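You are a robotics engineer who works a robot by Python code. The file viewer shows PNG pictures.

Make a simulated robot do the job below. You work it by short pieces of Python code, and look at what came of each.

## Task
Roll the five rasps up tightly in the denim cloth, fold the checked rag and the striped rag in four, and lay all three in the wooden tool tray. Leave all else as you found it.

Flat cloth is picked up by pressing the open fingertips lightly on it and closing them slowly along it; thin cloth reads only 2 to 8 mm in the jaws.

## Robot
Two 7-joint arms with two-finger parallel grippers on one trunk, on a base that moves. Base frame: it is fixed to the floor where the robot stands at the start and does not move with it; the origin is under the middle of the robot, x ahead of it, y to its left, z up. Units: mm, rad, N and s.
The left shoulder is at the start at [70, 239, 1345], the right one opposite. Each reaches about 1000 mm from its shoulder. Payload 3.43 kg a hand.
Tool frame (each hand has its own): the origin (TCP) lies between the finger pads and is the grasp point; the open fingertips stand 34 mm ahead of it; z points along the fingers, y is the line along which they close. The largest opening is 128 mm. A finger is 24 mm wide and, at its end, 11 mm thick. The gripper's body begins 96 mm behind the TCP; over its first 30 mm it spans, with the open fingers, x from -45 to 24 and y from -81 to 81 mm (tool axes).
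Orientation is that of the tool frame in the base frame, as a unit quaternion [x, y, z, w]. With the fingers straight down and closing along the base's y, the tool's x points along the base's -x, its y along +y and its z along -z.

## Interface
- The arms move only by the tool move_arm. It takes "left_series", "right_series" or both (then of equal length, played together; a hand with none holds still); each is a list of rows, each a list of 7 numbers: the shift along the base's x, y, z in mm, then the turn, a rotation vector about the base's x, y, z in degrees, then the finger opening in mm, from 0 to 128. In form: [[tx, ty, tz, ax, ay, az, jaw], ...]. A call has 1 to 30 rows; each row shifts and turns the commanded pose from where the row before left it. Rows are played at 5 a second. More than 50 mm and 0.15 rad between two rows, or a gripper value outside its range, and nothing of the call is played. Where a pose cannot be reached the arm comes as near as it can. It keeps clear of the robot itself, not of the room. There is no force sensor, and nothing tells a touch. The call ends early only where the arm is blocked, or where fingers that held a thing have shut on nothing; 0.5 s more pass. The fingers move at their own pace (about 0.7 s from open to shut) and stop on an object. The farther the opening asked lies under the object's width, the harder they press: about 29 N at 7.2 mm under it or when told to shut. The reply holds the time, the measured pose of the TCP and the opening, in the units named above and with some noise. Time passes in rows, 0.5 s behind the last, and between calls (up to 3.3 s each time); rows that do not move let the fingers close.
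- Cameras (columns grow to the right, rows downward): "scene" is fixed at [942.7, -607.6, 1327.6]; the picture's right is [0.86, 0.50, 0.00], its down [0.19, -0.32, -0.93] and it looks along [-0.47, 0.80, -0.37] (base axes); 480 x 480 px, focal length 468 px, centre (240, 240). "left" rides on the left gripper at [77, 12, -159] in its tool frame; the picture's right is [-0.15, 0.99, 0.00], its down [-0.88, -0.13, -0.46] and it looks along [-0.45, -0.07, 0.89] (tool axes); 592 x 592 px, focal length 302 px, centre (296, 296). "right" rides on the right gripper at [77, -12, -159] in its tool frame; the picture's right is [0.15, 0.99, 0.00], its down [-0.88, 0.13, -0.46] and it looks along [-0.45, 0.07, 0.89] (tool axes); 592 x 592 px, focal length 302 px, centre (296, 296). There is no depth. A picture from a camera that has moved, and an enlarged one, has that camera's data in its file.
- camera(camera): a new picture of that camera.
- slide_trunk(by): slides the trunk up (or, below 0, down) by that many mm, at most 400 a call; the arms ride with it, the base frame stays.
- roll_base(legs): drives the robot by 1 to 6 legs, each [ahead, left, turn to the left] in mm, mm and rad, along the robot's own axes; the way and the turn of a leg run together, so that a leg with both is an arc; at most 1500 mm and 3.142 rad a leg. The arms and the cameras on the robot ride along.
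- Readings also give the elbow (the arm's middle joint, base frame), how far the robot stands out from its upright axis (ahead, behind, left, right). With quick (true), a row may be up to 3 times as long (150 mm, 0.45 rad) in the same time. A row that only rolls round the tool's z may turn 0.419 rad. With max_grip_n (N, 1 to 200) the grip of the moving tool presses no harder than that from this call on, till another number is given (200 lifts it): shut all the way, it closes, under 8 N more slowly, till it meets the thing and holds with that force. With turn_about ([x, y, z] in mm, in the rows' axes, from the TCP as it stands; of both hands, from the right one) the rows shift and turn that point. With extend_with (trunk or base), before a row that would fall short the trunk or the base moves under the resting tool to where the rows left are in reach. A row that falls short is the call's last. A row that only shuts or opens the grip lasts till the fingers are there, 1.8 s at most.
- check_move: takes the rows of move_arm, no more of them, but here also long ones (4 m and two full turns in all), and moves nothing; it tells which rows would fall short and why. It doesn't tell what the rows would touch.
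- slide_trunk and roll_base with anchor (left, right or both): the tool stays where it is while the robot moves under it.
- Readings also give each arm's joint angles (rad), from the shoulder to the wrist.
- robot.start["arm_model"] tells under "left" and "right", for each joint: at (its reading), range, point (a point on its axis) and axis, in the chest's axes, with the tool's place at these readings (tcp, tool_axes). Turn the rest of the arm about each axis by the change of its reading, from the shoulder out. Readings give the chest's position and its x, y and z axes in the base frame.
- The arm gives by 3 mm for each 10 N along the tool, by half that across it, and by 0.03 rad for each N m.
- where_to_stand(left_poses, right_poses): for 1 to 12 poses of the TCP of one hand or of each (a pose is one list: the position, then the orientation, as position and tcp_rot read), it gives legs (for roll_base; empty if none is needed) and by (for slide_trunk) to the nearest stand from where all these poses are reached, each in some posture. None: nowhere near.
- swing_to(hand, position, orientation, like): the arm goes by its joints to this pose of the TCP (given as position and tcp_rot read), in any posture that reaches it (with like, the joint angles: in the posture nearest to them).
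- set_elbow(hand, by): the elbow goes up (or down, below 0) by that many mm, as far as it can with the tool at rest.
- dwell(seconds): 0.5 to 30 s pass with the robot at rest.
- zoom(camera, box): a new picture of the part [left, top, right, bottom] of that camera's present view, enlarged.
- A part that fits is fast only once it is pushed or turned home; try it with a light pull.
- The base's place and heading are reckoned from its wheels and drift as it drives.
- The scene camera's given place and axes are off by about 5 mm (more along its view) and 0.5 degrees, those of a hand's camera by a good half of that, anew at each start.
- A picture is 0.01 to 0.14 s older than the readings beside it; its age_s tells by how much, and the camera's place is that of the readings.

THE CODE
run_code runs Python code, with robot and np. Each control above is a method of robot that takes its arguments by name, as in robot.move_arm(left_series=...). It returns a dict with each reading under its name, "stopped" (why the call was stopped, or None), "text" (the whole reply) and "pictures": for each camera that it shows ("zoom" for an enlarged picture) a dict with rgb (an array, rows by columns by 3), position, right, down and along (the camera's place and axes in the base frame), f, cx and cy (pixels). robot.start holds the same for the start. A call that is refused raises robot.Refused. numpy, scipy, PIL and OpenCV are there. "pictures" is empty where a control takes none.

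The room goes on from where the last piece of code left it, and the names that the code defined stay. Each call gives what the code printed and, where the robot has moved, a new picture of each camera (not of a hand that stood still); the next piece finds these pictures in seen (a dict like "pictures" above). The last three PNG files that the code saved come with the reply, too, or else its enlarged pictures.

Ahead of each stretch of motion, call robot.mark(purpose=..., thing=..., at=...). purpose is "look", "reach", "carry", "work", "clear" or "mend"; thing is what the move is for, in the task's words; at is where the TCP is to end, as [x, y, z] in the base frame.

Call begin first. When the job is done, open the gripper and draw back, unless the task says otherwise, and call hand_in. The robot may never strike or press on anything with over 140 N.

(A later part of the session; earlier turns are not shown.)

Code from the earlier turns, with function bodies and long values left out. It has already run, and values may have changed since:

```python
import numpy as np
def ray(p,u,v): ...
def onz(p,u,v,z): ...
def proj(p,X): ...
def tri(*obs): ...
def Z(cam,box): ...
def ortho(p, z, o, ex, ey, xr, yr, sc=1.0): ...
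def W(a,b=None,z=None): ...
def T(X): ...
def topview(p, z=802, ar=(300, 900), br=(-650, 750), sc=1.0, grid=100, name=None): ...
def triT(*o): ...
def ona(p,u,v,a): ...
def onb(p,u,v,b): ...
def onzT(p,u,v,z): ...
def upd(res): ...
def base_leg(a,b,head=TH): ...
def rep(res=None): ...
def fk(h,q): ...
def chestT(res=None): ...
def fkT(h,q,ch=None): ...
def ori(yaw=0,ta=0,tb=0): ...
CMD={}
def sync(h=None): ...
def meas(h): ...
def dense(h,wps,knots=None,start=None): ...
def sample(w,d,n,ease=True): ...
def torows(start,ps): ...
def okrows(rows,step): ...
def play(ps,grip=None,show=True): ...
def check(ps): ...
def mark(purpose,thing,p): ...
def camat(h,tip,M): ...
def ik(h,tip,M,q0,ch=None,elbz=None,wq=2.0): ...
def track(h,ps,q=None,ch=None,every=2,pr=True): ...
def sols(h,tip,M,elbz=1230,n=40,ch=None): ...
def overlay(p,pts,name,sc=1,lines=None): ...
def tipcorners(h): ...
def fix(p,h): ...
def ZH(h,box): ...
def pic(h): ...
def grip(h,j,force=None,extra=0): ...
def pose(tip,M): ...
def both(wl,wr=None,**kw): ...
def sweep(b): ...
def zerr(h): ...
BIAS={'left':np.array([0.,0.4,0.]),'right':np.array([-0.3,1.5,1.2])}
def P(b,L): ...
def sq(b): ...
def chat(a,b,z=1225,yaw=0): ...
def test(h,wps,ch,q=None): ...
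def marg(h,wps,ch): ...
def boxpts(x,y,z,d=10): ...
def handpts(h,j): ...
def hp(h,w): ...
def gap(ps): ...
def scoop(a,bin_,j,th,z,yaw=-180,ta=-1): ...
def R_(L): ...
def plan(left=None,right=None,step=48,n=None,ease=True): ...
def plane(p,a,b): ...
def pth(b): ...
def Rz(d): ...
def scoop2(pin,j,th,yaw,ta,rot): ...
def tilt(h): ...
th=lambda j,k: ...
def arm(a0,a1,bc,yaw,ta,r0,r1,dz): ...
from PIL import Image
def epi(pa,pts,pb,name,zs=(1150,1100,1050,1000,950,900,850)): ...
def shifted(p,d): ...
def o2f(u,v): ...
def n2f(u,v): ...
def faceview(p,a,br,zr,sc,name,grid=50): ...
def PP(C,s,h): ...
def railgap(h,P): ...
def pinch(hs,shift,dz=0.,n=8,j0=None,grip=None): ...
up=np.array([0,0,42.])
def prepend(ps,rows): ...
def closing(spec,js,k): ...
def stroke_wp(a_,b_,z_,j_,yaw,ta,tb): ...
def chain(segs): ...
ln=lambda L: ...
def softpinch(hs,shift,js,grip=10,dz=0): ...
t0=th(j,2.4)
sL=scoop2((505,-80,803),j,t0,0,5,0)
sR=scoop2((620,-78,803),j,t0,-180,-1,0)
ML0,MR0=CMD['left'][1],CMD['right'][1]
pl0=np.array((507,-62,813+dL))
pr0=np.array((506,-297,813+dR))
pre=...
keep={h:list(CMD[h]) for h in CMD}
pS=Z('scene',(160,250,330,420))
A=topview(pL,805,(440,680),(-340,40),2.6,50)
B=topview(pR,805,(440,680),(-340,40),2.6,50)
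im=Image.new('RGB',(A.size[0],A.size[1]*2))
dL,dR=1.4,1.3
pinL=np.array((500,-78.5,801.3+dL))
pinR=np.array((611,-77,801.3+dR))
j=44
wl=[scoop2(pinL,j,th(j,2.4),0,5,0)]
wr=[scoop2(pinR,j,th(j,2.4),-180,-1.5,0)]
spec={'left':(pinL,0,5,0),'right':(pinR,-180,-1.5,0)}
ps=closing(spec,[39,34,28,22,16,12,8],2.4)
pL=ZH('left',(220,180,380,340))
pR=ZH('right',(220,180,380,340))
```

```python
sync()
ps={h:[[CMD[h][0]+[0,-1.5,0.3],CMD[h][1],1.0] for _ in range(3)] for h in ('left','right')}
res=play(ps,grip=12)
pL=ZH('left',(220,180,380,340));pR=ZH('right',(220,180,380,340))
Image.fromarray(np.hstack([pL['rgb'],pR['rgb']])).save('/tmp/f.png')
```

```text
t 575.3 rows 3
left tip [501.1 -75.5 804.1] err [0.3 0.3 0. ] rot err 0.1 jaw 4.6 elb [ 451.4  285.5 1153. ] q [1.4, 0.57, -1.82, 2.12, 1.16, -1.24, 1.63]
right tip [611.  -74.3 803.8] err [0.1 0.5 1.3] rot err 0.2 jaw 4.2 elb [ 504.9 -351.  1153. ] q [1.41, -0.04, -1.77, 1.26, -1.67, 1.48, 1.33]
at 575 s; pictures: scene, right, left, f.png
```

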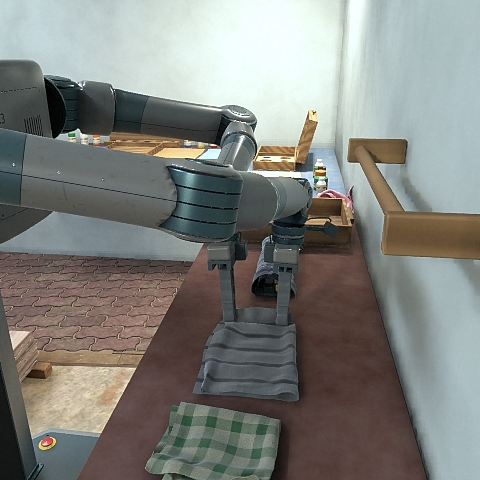

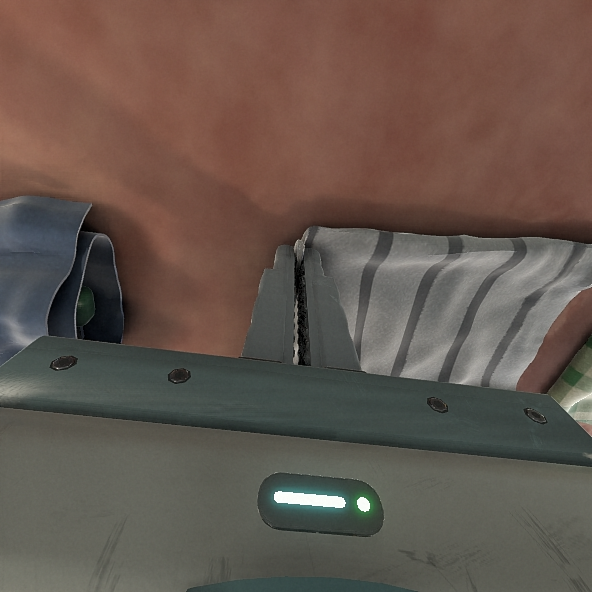

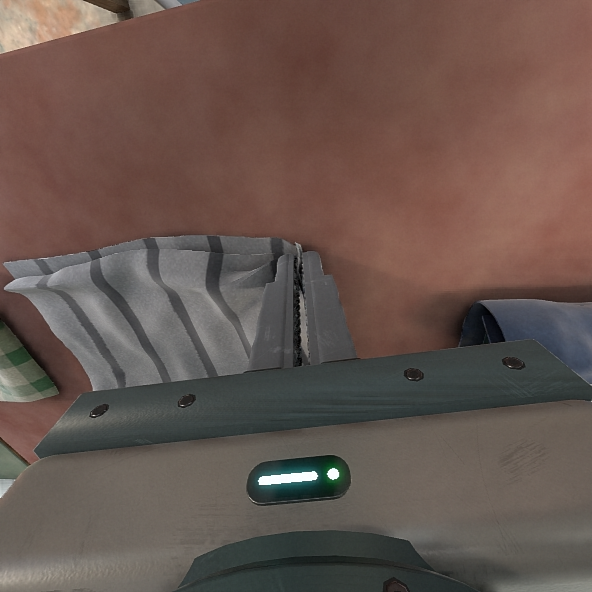

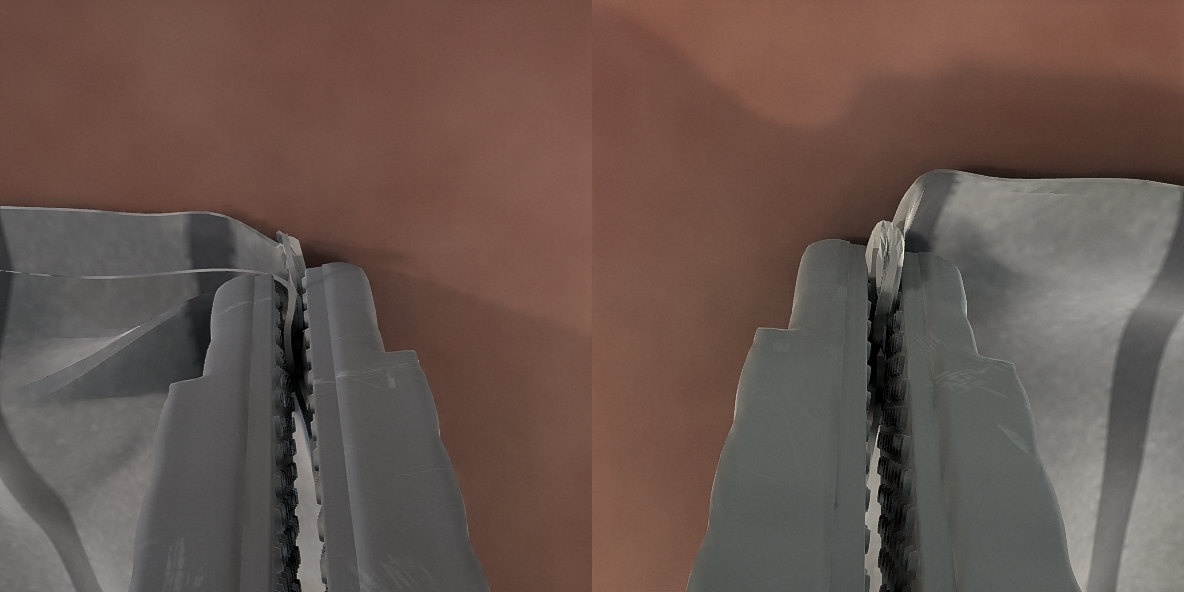

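```python
c=-175
arc=[(-92,30,-4,0),(-62,70,0,0),(-12,92,6,1),(25,83,12,2),(58,59,18,3),(82,35,22,4),(94,19,25,4)]
wl=[((500+d_,c-s,802+h_),ori(0,5,t_),1.0) for s,h_,t_,d_ in arc]
wr=[((611+d_,c-s,802+h_),ori(-180,-1.5,t_),1.0) for s,h_,t_,d_ in arc]
ps=both(wl,wr,step=22);print(min(gap(ps)),min(railgap('right',ps['right'])));check(ps)
```

```text
28 33
16 rows: every row is in reach
at 575 s; pictures: scene
```

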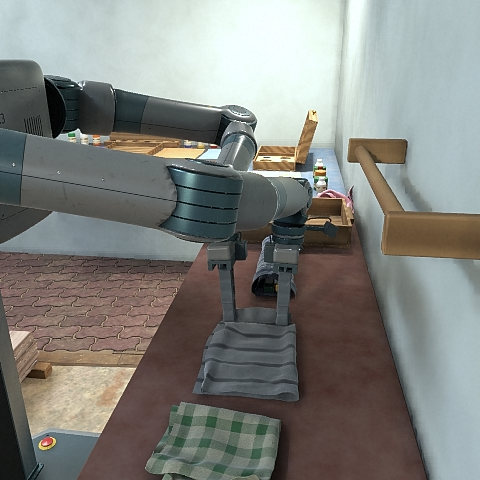

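```python
mark('work','striped rag',wl[-1][0])
res=play(ps)
pS=Z('scene',(160,290,330,460));Image.fromarray(pS['rgb']).resize((900,900),Image.LANCZOS).save('/tmp/s.png')
pL=pic('left');pR=pic('right')
A=topview(pL,806,(440,680),(-360,-130),2.6,50);B=topview(pR,806,(440,680),(-360,-130),2.6,50)
im=Image.new('RGB',(A.size[0]+B.size[0],A.size[1]));im.paste(A,(0,0));im.paste(B,(A.size[0],0));im.save('/tmp/f.png')
```

```text
t 580.0 rows 16
left tip [ 503.9 -268.5  819.7] err [-0.1  0.1 -1.3] rot err 0.3 jaw 4.2 elb [ 485.6  -59.1 1173. ] q [1.46, -0.26, -1.9, 1.42, 1.47, -1.7, 1.69]
right tip [ 614.7 -266.7  821.8] err [ 0.   0.8 -0.4] rot err 0.2 jaw 3.4 elb [ 418.3 -647.5 1120. ] q [1.26, 0.7, -1.53, 1.71, -1.56, 1.09, 0.94]
at 581 s; pictures: scene, right, left, s.png, f.png
```

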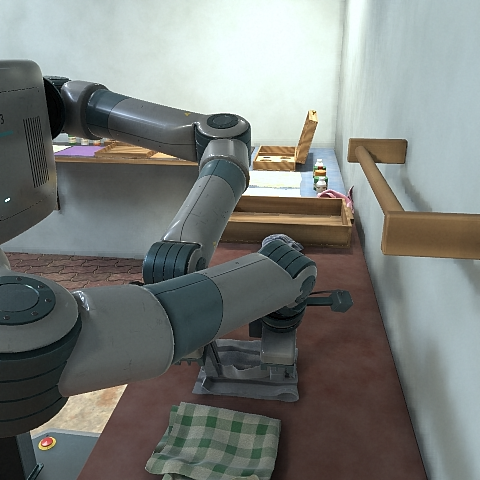

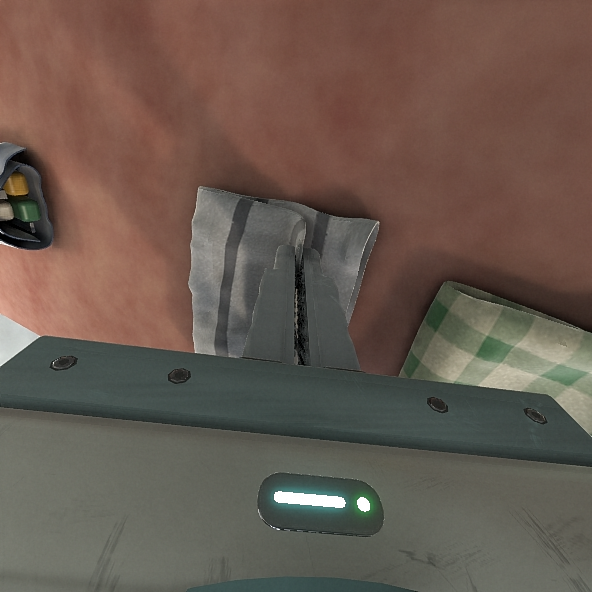

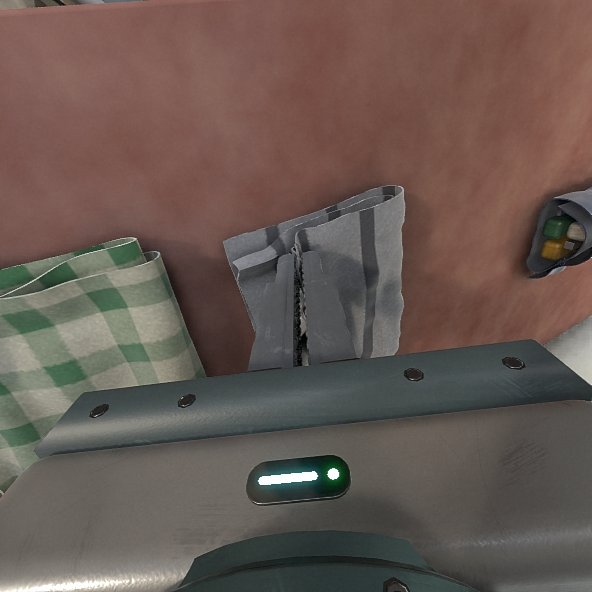

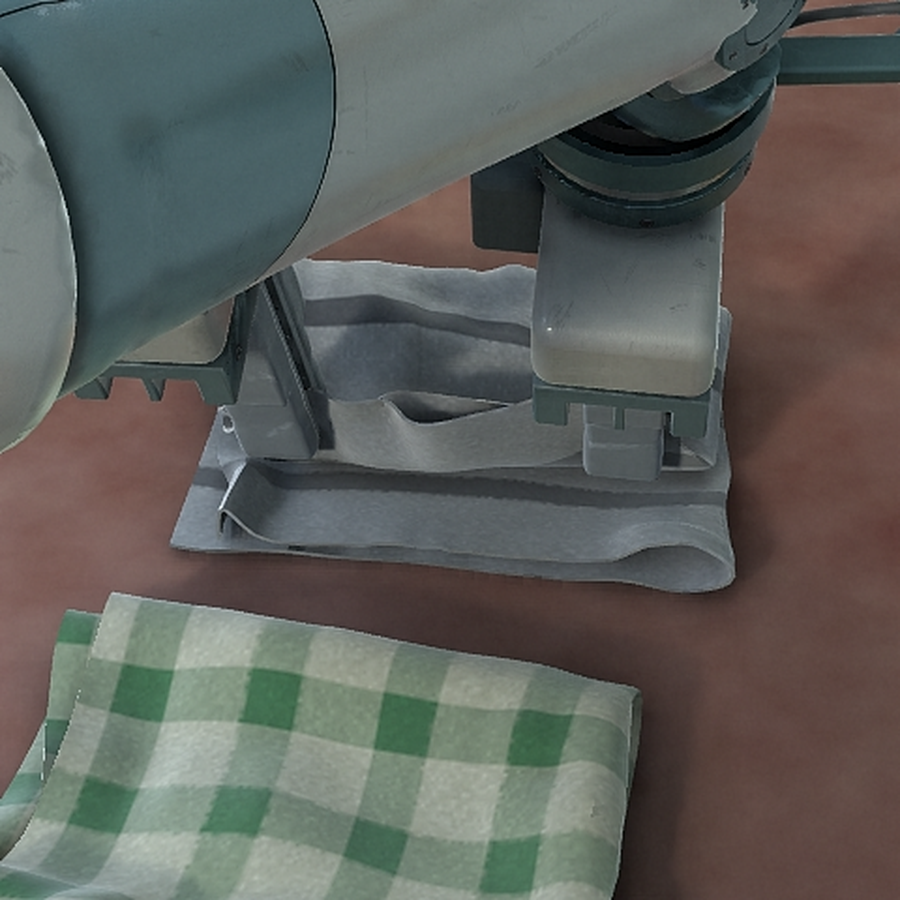

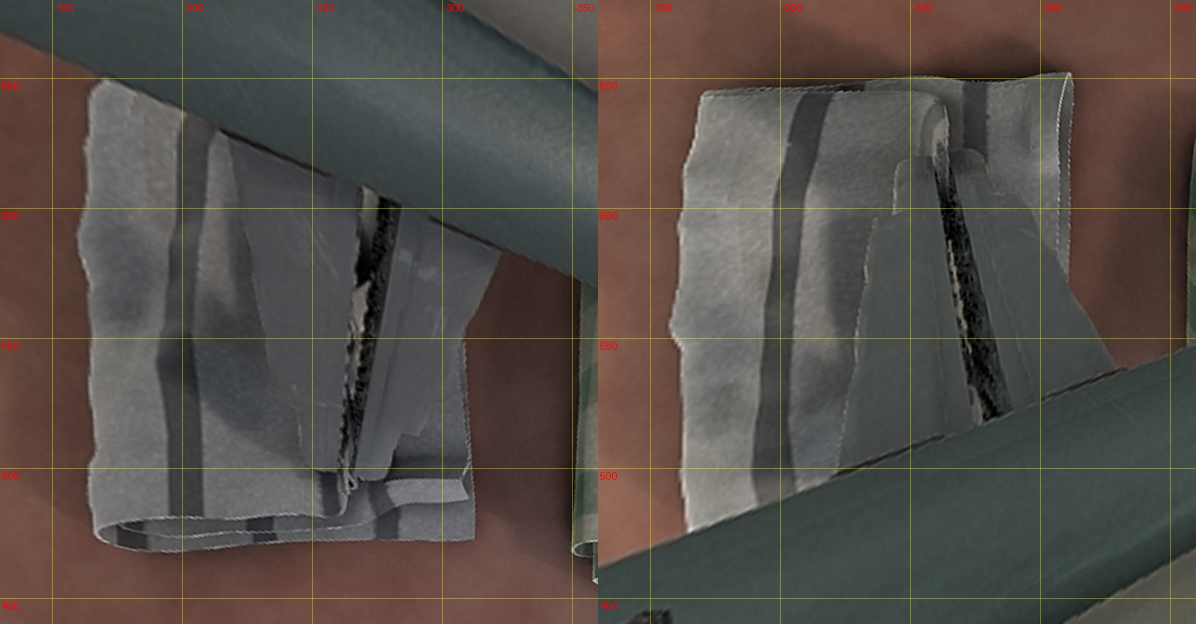

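```python
dL,dR=1.3,-0.8
rows={}
for h,a_,yaw,ta,d_ in (('left',504,0,5,dL),('right',615,-180,-1.5,dR)):
    L=[[CMD[h][0],CMD[h][1],16.]]
    for b_,z_,tb_,j_ in [(-277,820,22,24),(-288,819,17,24),(-299,817,11,24),(-308,815,6,24),(-311,830,3,24),(-310,858,0,24)]:
        L.append([np.array((a_,b_,z_+d_))+BIAS[h],ori(yaw,ta,tb_),float(j_)])
    rows[h]=L
print(gap(rows));check(rows)
mark('clear','striped rag',(504,-310,858))
res=play(rows,grip=200)
pS=Z('scene',(140,290,330,480));Image.fromarray(pS['rgb']).resize((900,900),Image.LANCZOS).save('/tmp/s.png')
pL=pic('left');pR=pic('right')
A=topview(pL,810,(430,680),(-520,-130),2.4,50);B=topview(pR,810,(430,680),(-520,-130),2.4,50)
im=Image.new('RGB',(A.size[0],A.size[1]*2));im.paste(A,(0,0));im.paste(B,(0,A.size[1]));im.save('/tmp/f.png')
```

```text
[29, 29, 29, 29, 29, 29, 29]
7 rows: every row is in reach
t 586.2 rows 7
left tip [ 503.8 -309.4  857.9] err [-0.2  0.2 -1.4] rot err 0.3 jaw 23.9 elb [ 505.8   23.4 1185. ] q [1.48, -0.06, -1.74, 1.69, 1.37, -1.44, 1.77]
right tip [ 614.7 -308.1  857.9] err [ 0.   0.4 -0.5] rot err 0.4 jaw 24.3 elb [ 459.6 -602.9 1182. ] q [1.46, 0.57, -1.67, 1.74, -1.67, 1.44, 1.18]
at 586 s; pictures: scene, right, left, s.png, f.png
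```

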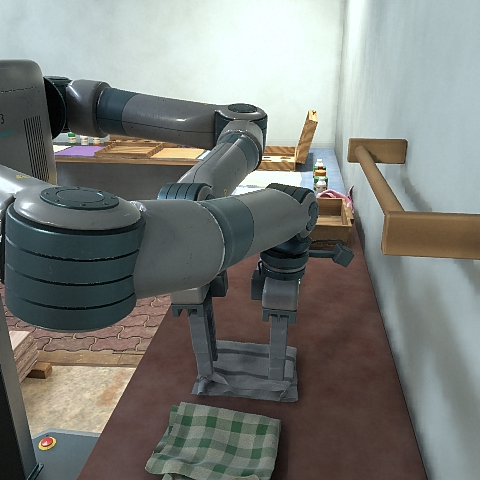

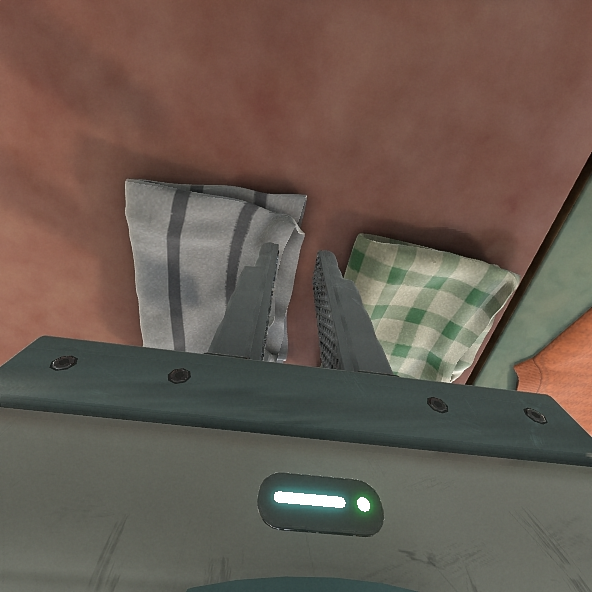

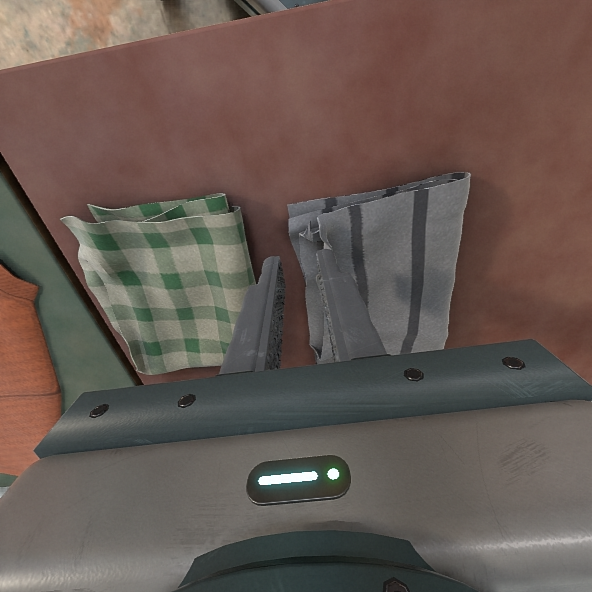

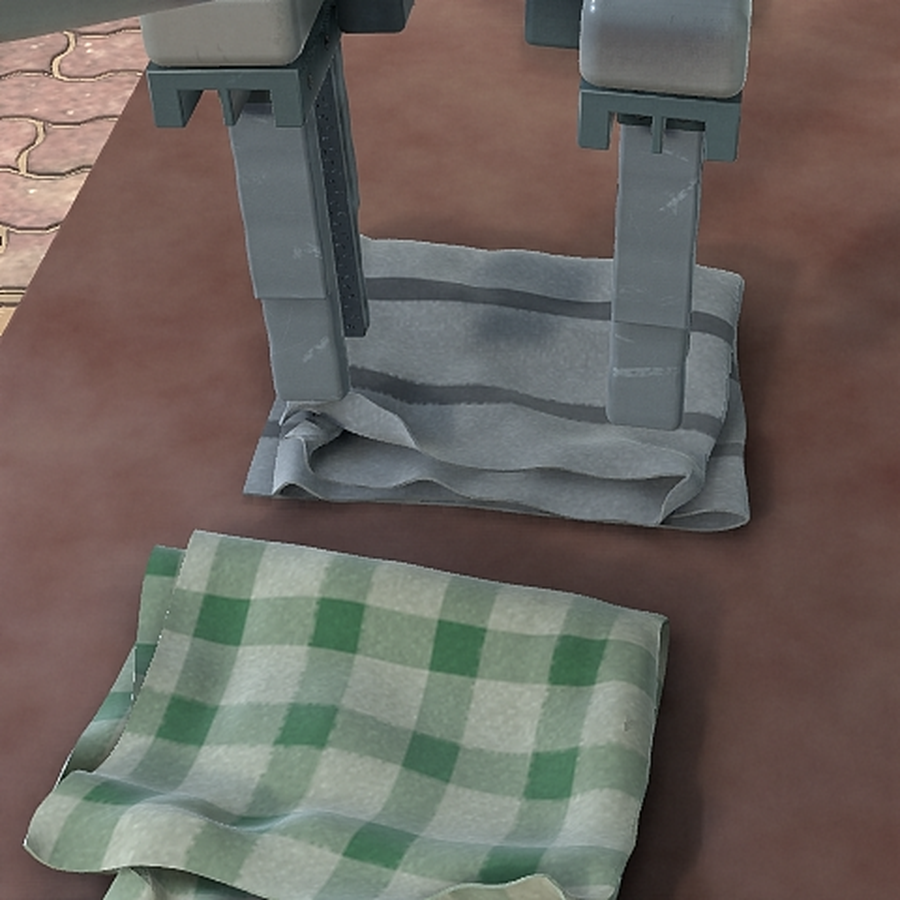

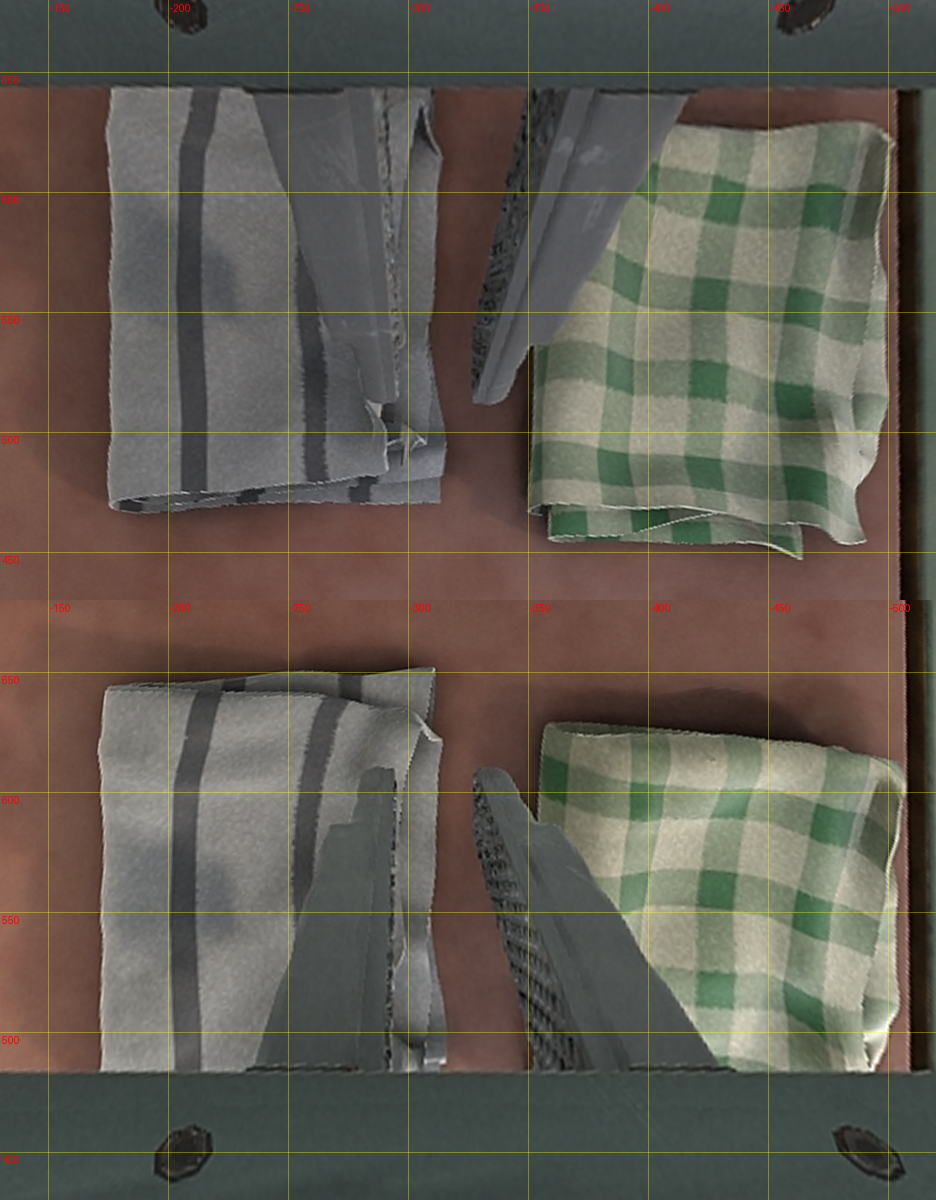

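```python
j=46;t0=th(j,4.6)
sL=scoop2((608,-241,806),j,t0,0,2,-89);sR=scoop2((584,-413,806),j,t0,0,-3,-93)
wl=[((510,-275,872),ori(-8,4,0),30),((570,-240,875),ori(-55,1,-1),40),(sL[0]+up,sL[1],j)]
wr=[((615,-375,875),ori(-170,-2,1),30),((612,-425,875),ori(-130,-3,3),40),(sR[0]+up,sR[1],j)]
ps=both(wl,wr,step=40);print(gap(ps),railgap('left',ps['left']),railgap('right',ps['right']));check(ps)
```

```text
[30, 42, 45, 57, 65, 77, 80, 83, 62, 43, 32, 33, 33, 31] [193, 188, 180, 170, 158, 144, 130, 115, 99, 81, 61, 41, 26, 18] [51, 51, 50, 45, 40, 36, 34, 33, 32, 30, 30, 29, 28, 29]
14 rows: every row is in reach
at 586 s; pictures: scene
```

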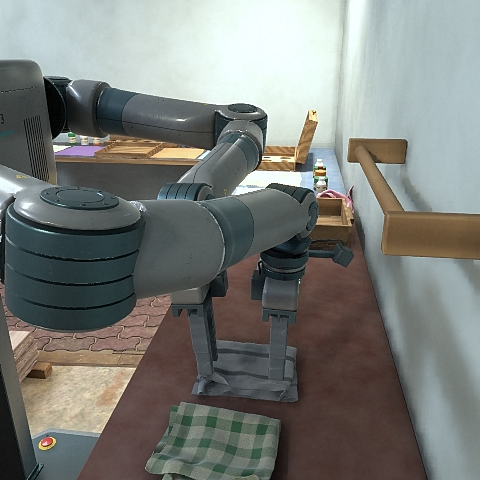

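```python
hL=scoop2((608,-241,806),j,2.5,0,2,-89);hR=scoop2((584,-413,806),j,2.5,0,-3,-93)
wl[-1]=(hL[0]+[0,0,38],hL[1],j);wr[-1]=(hR[0]+[0,0,38],hR[1],j)
ps=both(wl,wr,step=40);print(min(gap(ps)),min(railgap('left',ps['left'])),min(railgap('right',ps['right'])))
mark('reach','striped rag and checked rag',sL[0])
res=play(ps)
pL=ZH('left',(100,80,500,480));pR=ZH('right',(100,80,500,480))
A=topview(pL,812,(560,690),(-330,-160),3.5,20);B=topview(pR,812,(560,690),(-510,-340),3.5,20)
im=Image.new('RGB',(A.size[0]+B.size[0],A.size[1]));im.paste(A,(0,0));im.paste(B,(A.size[0],0));im.save('/tmp/f.png')
```

```text
30 30 33
t 590.1 rows 14
left tip [ 630.5 -239.8  841.7] err [-0.4  0.4 -1.3] rot err 0.4 jaw 45.2 elb [ 509.6   79.3 1181. ] q [1.48, 0.07, -1.74, 1.34, 1.57, -1.35, -0.29]
right tip [ 606.3 -411.8  843.8] err [-0.3  0.9 -0.4] rot err 0.1 jaw 46.7 elb [ 403.3 -683.5 1182. ] q [1.44, 0.8, -1.68, 1.77, -1.64, 1.36, -0.54]
at 590 s; pictures: scene, right, left, f.png
```

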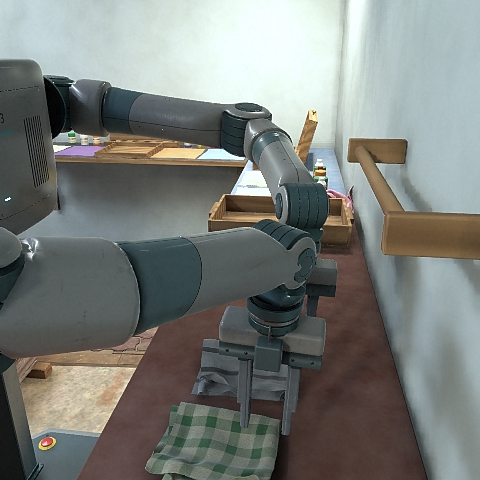

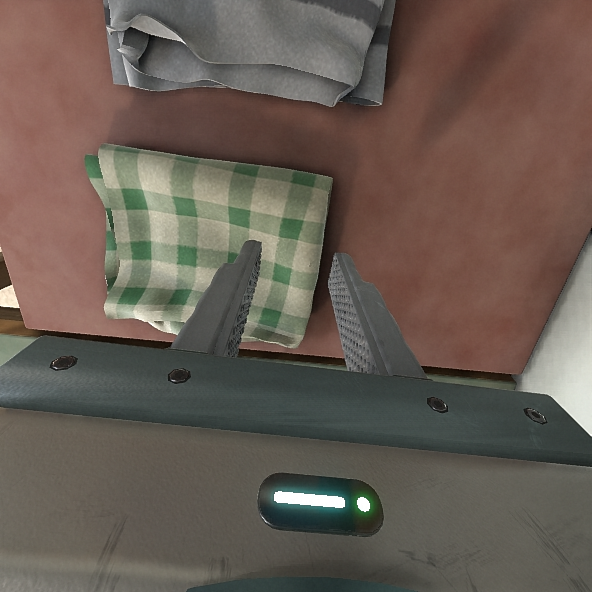

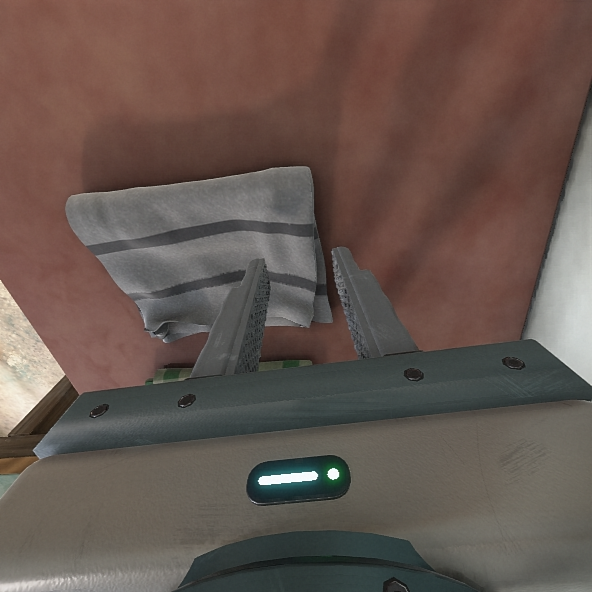

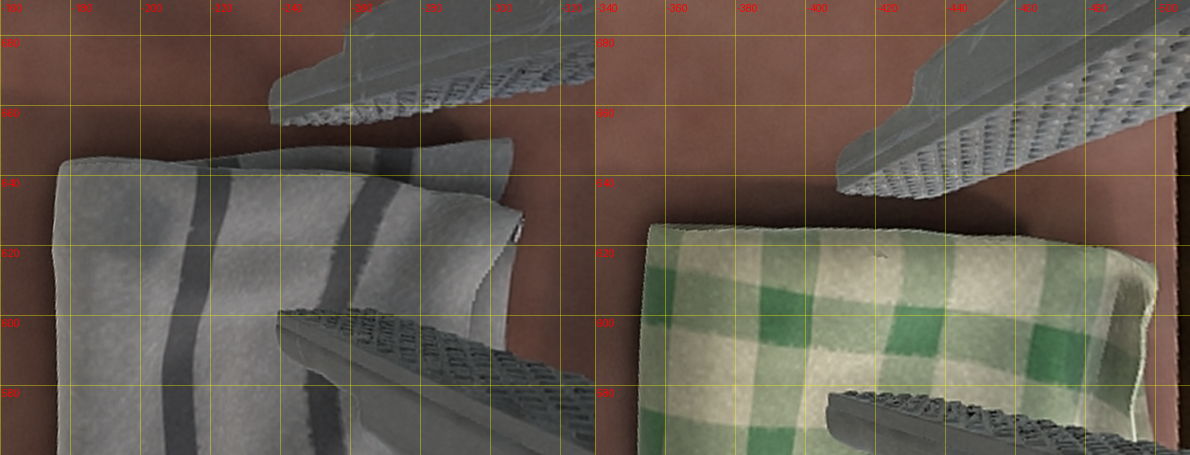

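```python
pinL=np.array((607,-241,804.6+dL));pinR=np.array((583,-413,804.7+dR));j=46
wl=[scoop2(pinL,j,th(j,4.8),0,2,-89)];wr=[scoop2(pinR,j,th(j,4.8),0,-3,-93)]
ps=both(wl,wr,step=15);print(gap(ps),railgap('left',ps['left']));res=play(ps)
def closing(spec,js,k,jmin=8):
    ps={}
    for h,(pin,yaw,ta,rot) in spec.items():
        L=[]
        for j_ in js:
            p,M,_=scoop2(pin,j_,th(max(j_,jmin),k),yaw,ta,rot);L.append([p+BIAS[h],M,float(j_)])
        ps[h]=L
    return ps
spec={'left':(pinL,0,2,-89),'right':(pinR,0,-3,-93)}
ps=closing(spec,[41,36,31,26,21,17,13],4.8,jmin=19);print(gap(ps),railgap('left',ps['left']),railgap('right',ps['right']))
pS=Z('scene',(200,330,330,460));Image.fromarray(pS['rgb']).resize((900,900),Image.LANCZOS).save('/tmp/s.png')
```

```text
[30, 31, 31, 31] [28, 23, 17, 15]
t 591.4 rows 4
left tip [ 629.8 -240.2  803.3] err [-0.1 -0.  -0.6] rot err 0.2 jaw 45.2 elb [ 505.    68.2 1153. ] q [1.41, 0.04, -1.75, 1.25, 1.56, -1.34, -0.35]
right tip [ 605.6 -411.5  803.4] err [0.  1.2 0.2] rot err 0.1 jaw 46.7 elb [ 408.8 -672.8 1160. ] q [1.38, 0.77, -1.7, 1.69, -1.65, 1.34, -0.58]
[31, 31, 31, 31, 31, 31, 31] [14, 13, 11, 8, 3, 2, 4] [26, 25, 23, 20, 16, 14, 16]
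at 591 s; pictures: scene, right, left, s.png
```

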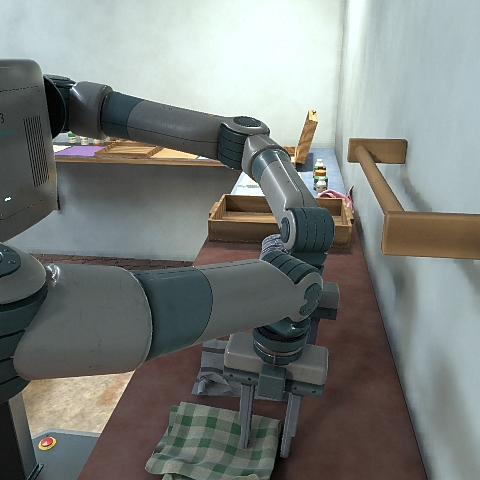

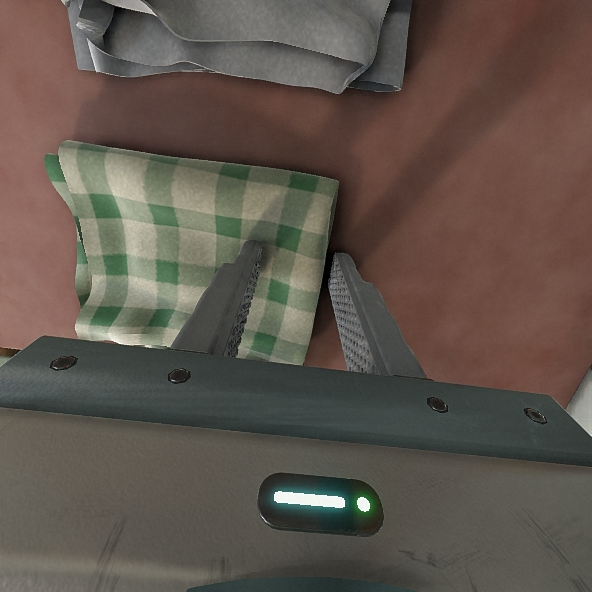

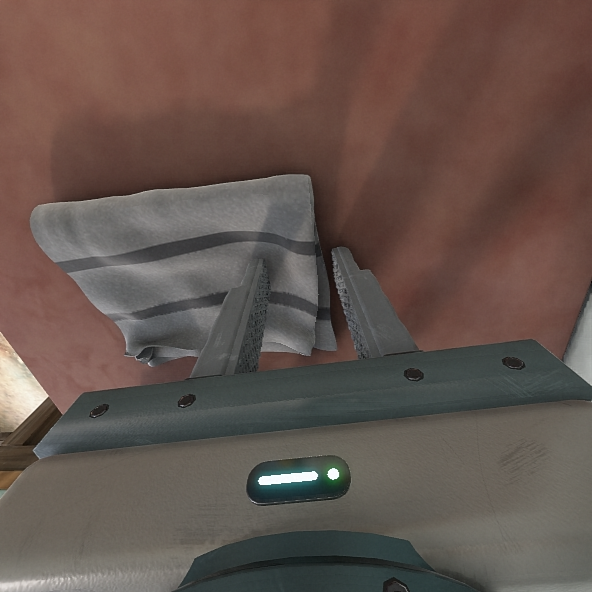

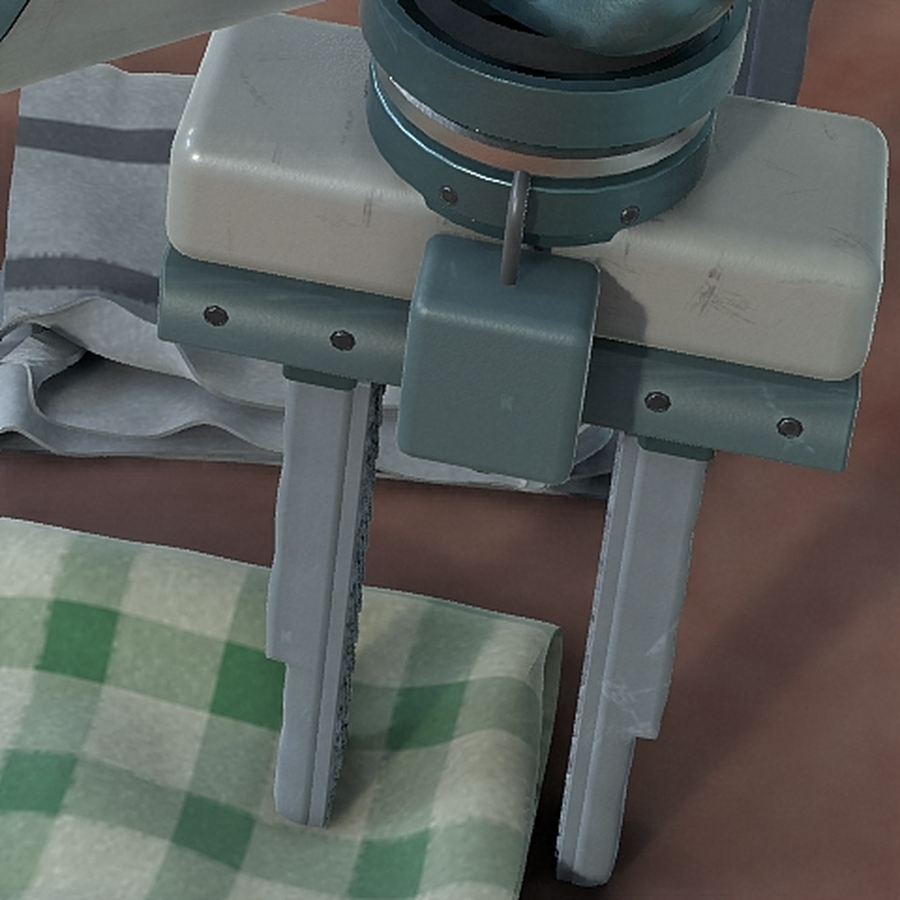

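```python
spec={'left':(pinL-[0,0,.7],0,2,-89),'right':(pinR-[0,0,.7],0,-3,-93)}
ps=closing(spec,[46,41,36,31,26,21,17,13],4.8,jmin=19);res=play(ps)
pL=ZH('left',(220,180,380,340));pR=ZH('right',(220,180,380,340))
Image.fromarray(np.hstack([pL['rgb'],pR['rgb']])).save('/tmp/f.png')
pS=Z('scene',(200,380,300,480));Image.fromarray(pS['rgb']).resize((800,800),Image.LANCZOS).save('/tmp/s.png')
```

```text
t 593.5 rows 8
left tip [ 613.7 -241.   803.4] err [ 0.3 -0.5 -0.8] rot err 0.3 jaw 12.5 elb [ 504.2   66.3 1147. ] q [1.4, 0.04, -1.73, 1.23, 1.62, -1.38, -0.38]
right tip [ 588.9 -411.1  803.3] err [-0.2  0.7 -0.1] rot err 0.1 jaw 12.5 elb [ 409.6 -670.9 1158. ] q [1.37, 0.76, -1.69, 1.67, -1.58, 1.38, -0.61]
at 593 s; pictures: scene, right, left, f.png, s.png
```

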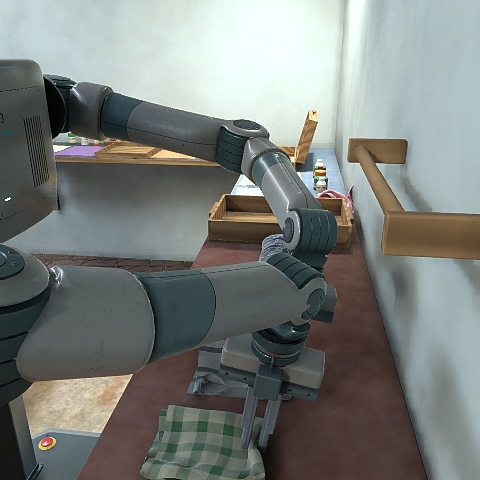

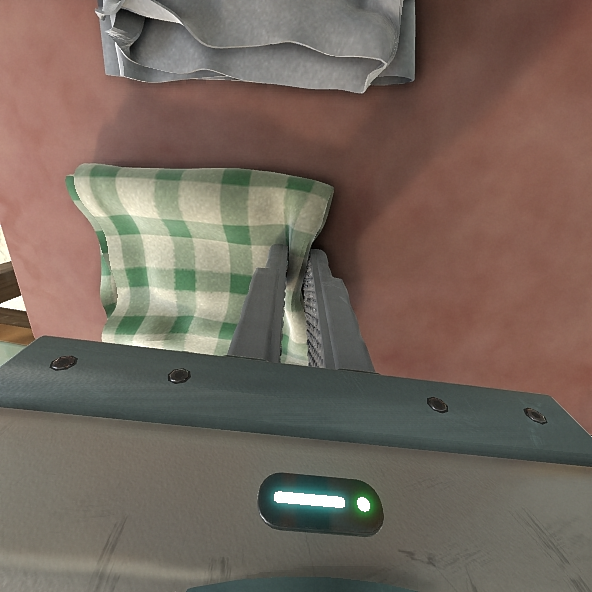

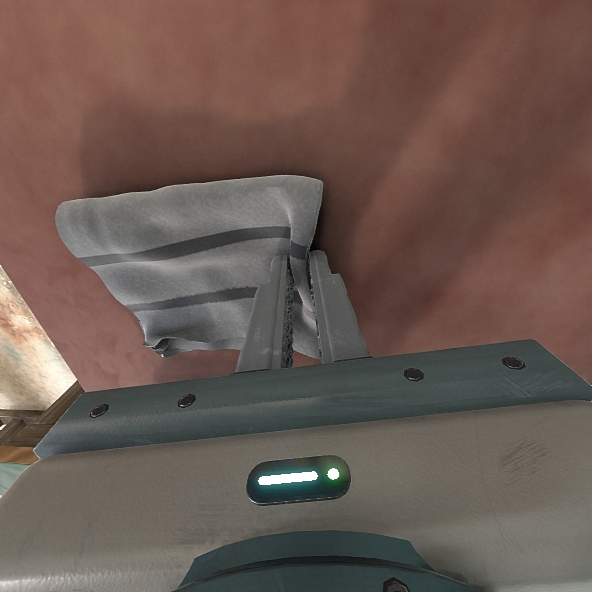

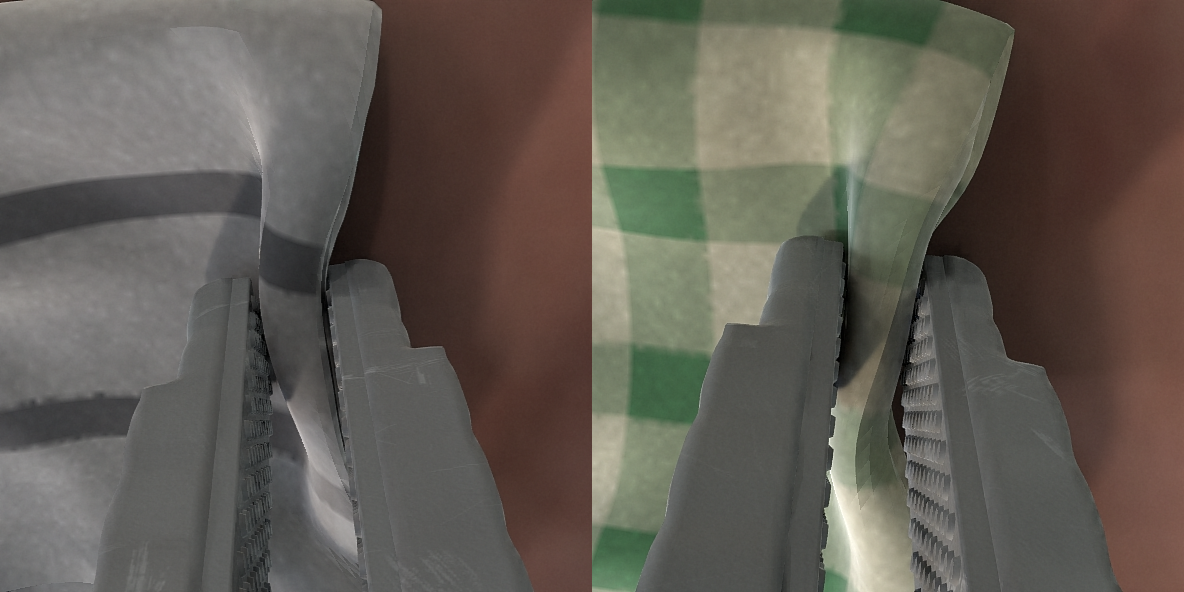

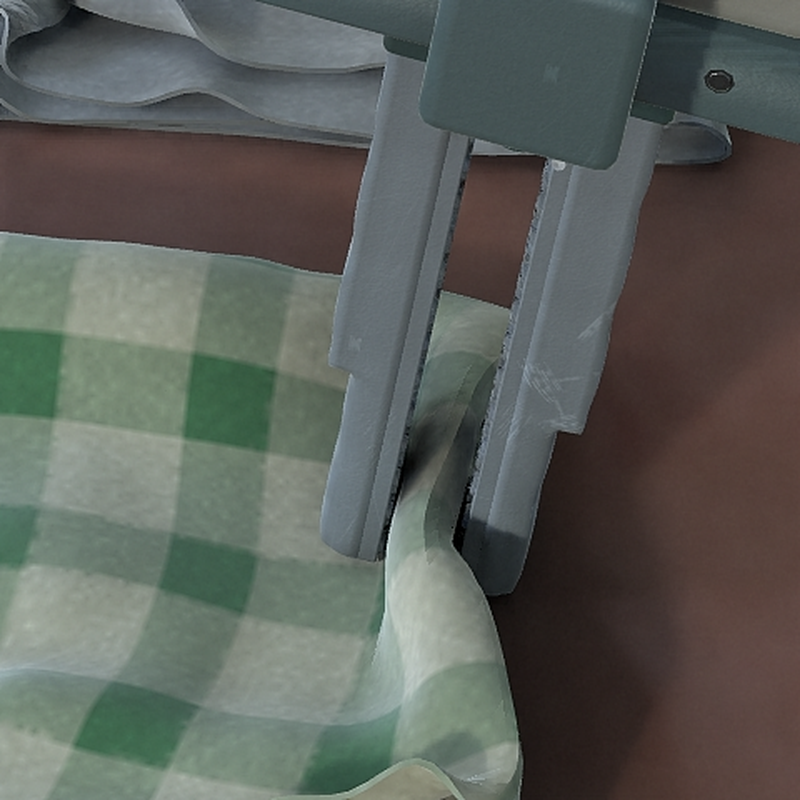

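```python
ps={h:[[CMD[h][0]+[-1.5,0,0],CMD[h][1],1.0] for _ in range(4)] for h in ('left','right')}
res=play(ps,grip=12)
pL=ZH('left',(220,180,380,340));pR=ZH('right',(220,180,380,340))
Image.fromarray(np.hstack([pL['rgb'],pR['rgb']])).save('/tmp/f.png')
pS=Z('scene',(200,380,300,480));Image.fromarray(pS['rgb']).resize((800,800),Image.LANCZOS).save('/tmp/s.png')
```

```text
t 594.4 rows 4
left tip [ 611.6 -240.4  804.5] err [-0.3  0.1  0.3] rot err 0.2 jaw 7.6 elb [ 504.1   68.6 1147. ] q [1.4, 0.04, -1.72, 1.23, 1.62, -1.38, -0.37]
right tip [ 587.3 -411.2  803.5] err [-0.3  0.7  0.1] rot err 0.2 jaw 10.3 elb [ 409.2 -671.9 1158. ] q [1.37, 0.77, -1.69, 1.68, -1.58, 1.38, -0.61]
at 594 s; pictures: scene, left, f.png, s.png
```

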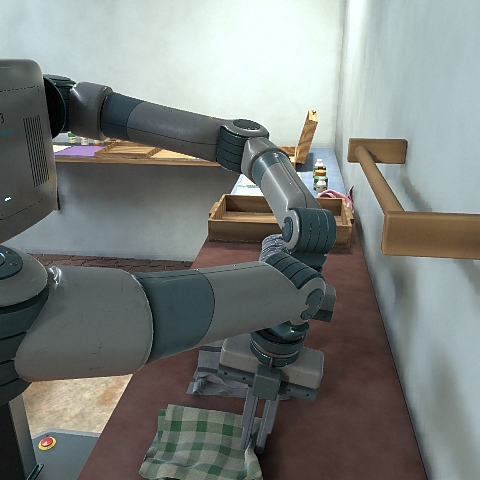

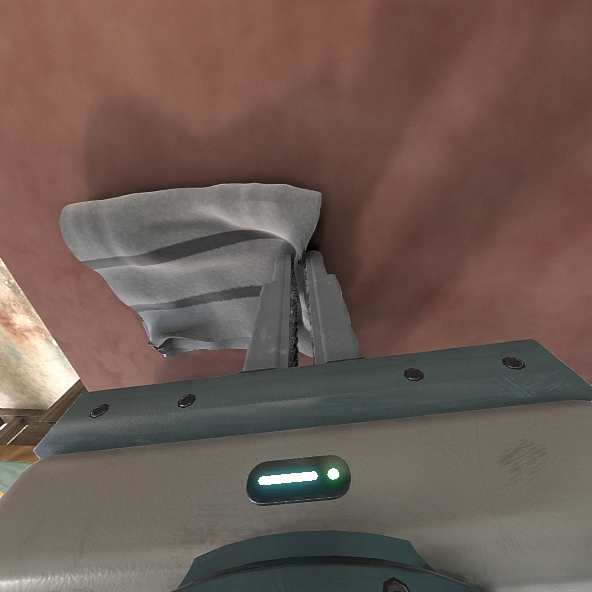

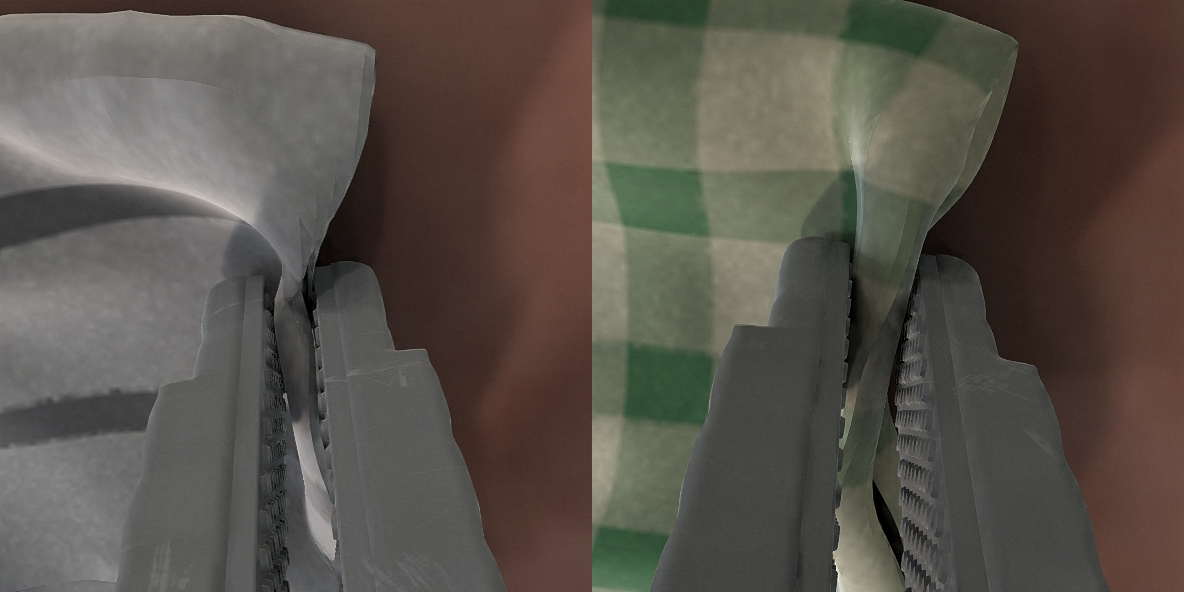

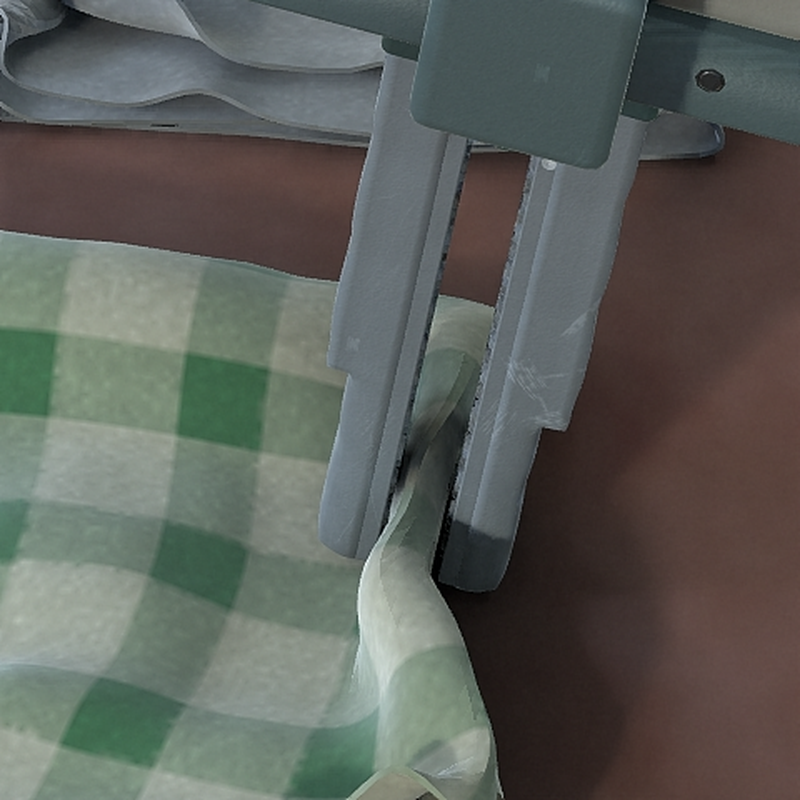

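```python
wl=[((604,-241,840),ori(-89,-6,-2),1)];wr=[((579,-412,840),ori(-93,-6,3),1)]
ps=both(wl,wr,step=14);print(gap(ps))
mark('carry','striped rag and checked rag',(480,-241,1030))
res=play(ps)
pL=ZH('left',(200,150,400,350));pR=ZH('right',(200,150,400,350))
Image.fromarray(np.hstack([pL['rgb'],pR['rgb']])).save('/tmp/f.png')
pS=Z('scene',(130,320,290,480));Image.fromarray(pS['rgb']).resize((900,900),Image.LANCZOS).save('/tmp/s.png')
```

```text
[30, 29, 28, 27]
t 595.8 rows 4
left tip [ 603.4 -240.9  838.4] err [-0.6 -0.3 -1.6] rot err 0.3 jaw 3.4 elb [ 508.5   81.9 1174. ] q [1.46, 0.08, -1.73, 1.37, 1.6, -1.37, -0.27]
right tip [ 578.4 -410.3  840.2] err [-0.3  0.2 -1. ] rot err 0.3 jaw 9.9 elb [ 398.6 -686.9 1176. ] q [1.42, 0.81, -1.67, 1.8, -1.6, 1.4, -0.52]
at 596 s; pictures: scene, right, left, f.png, s.png
```

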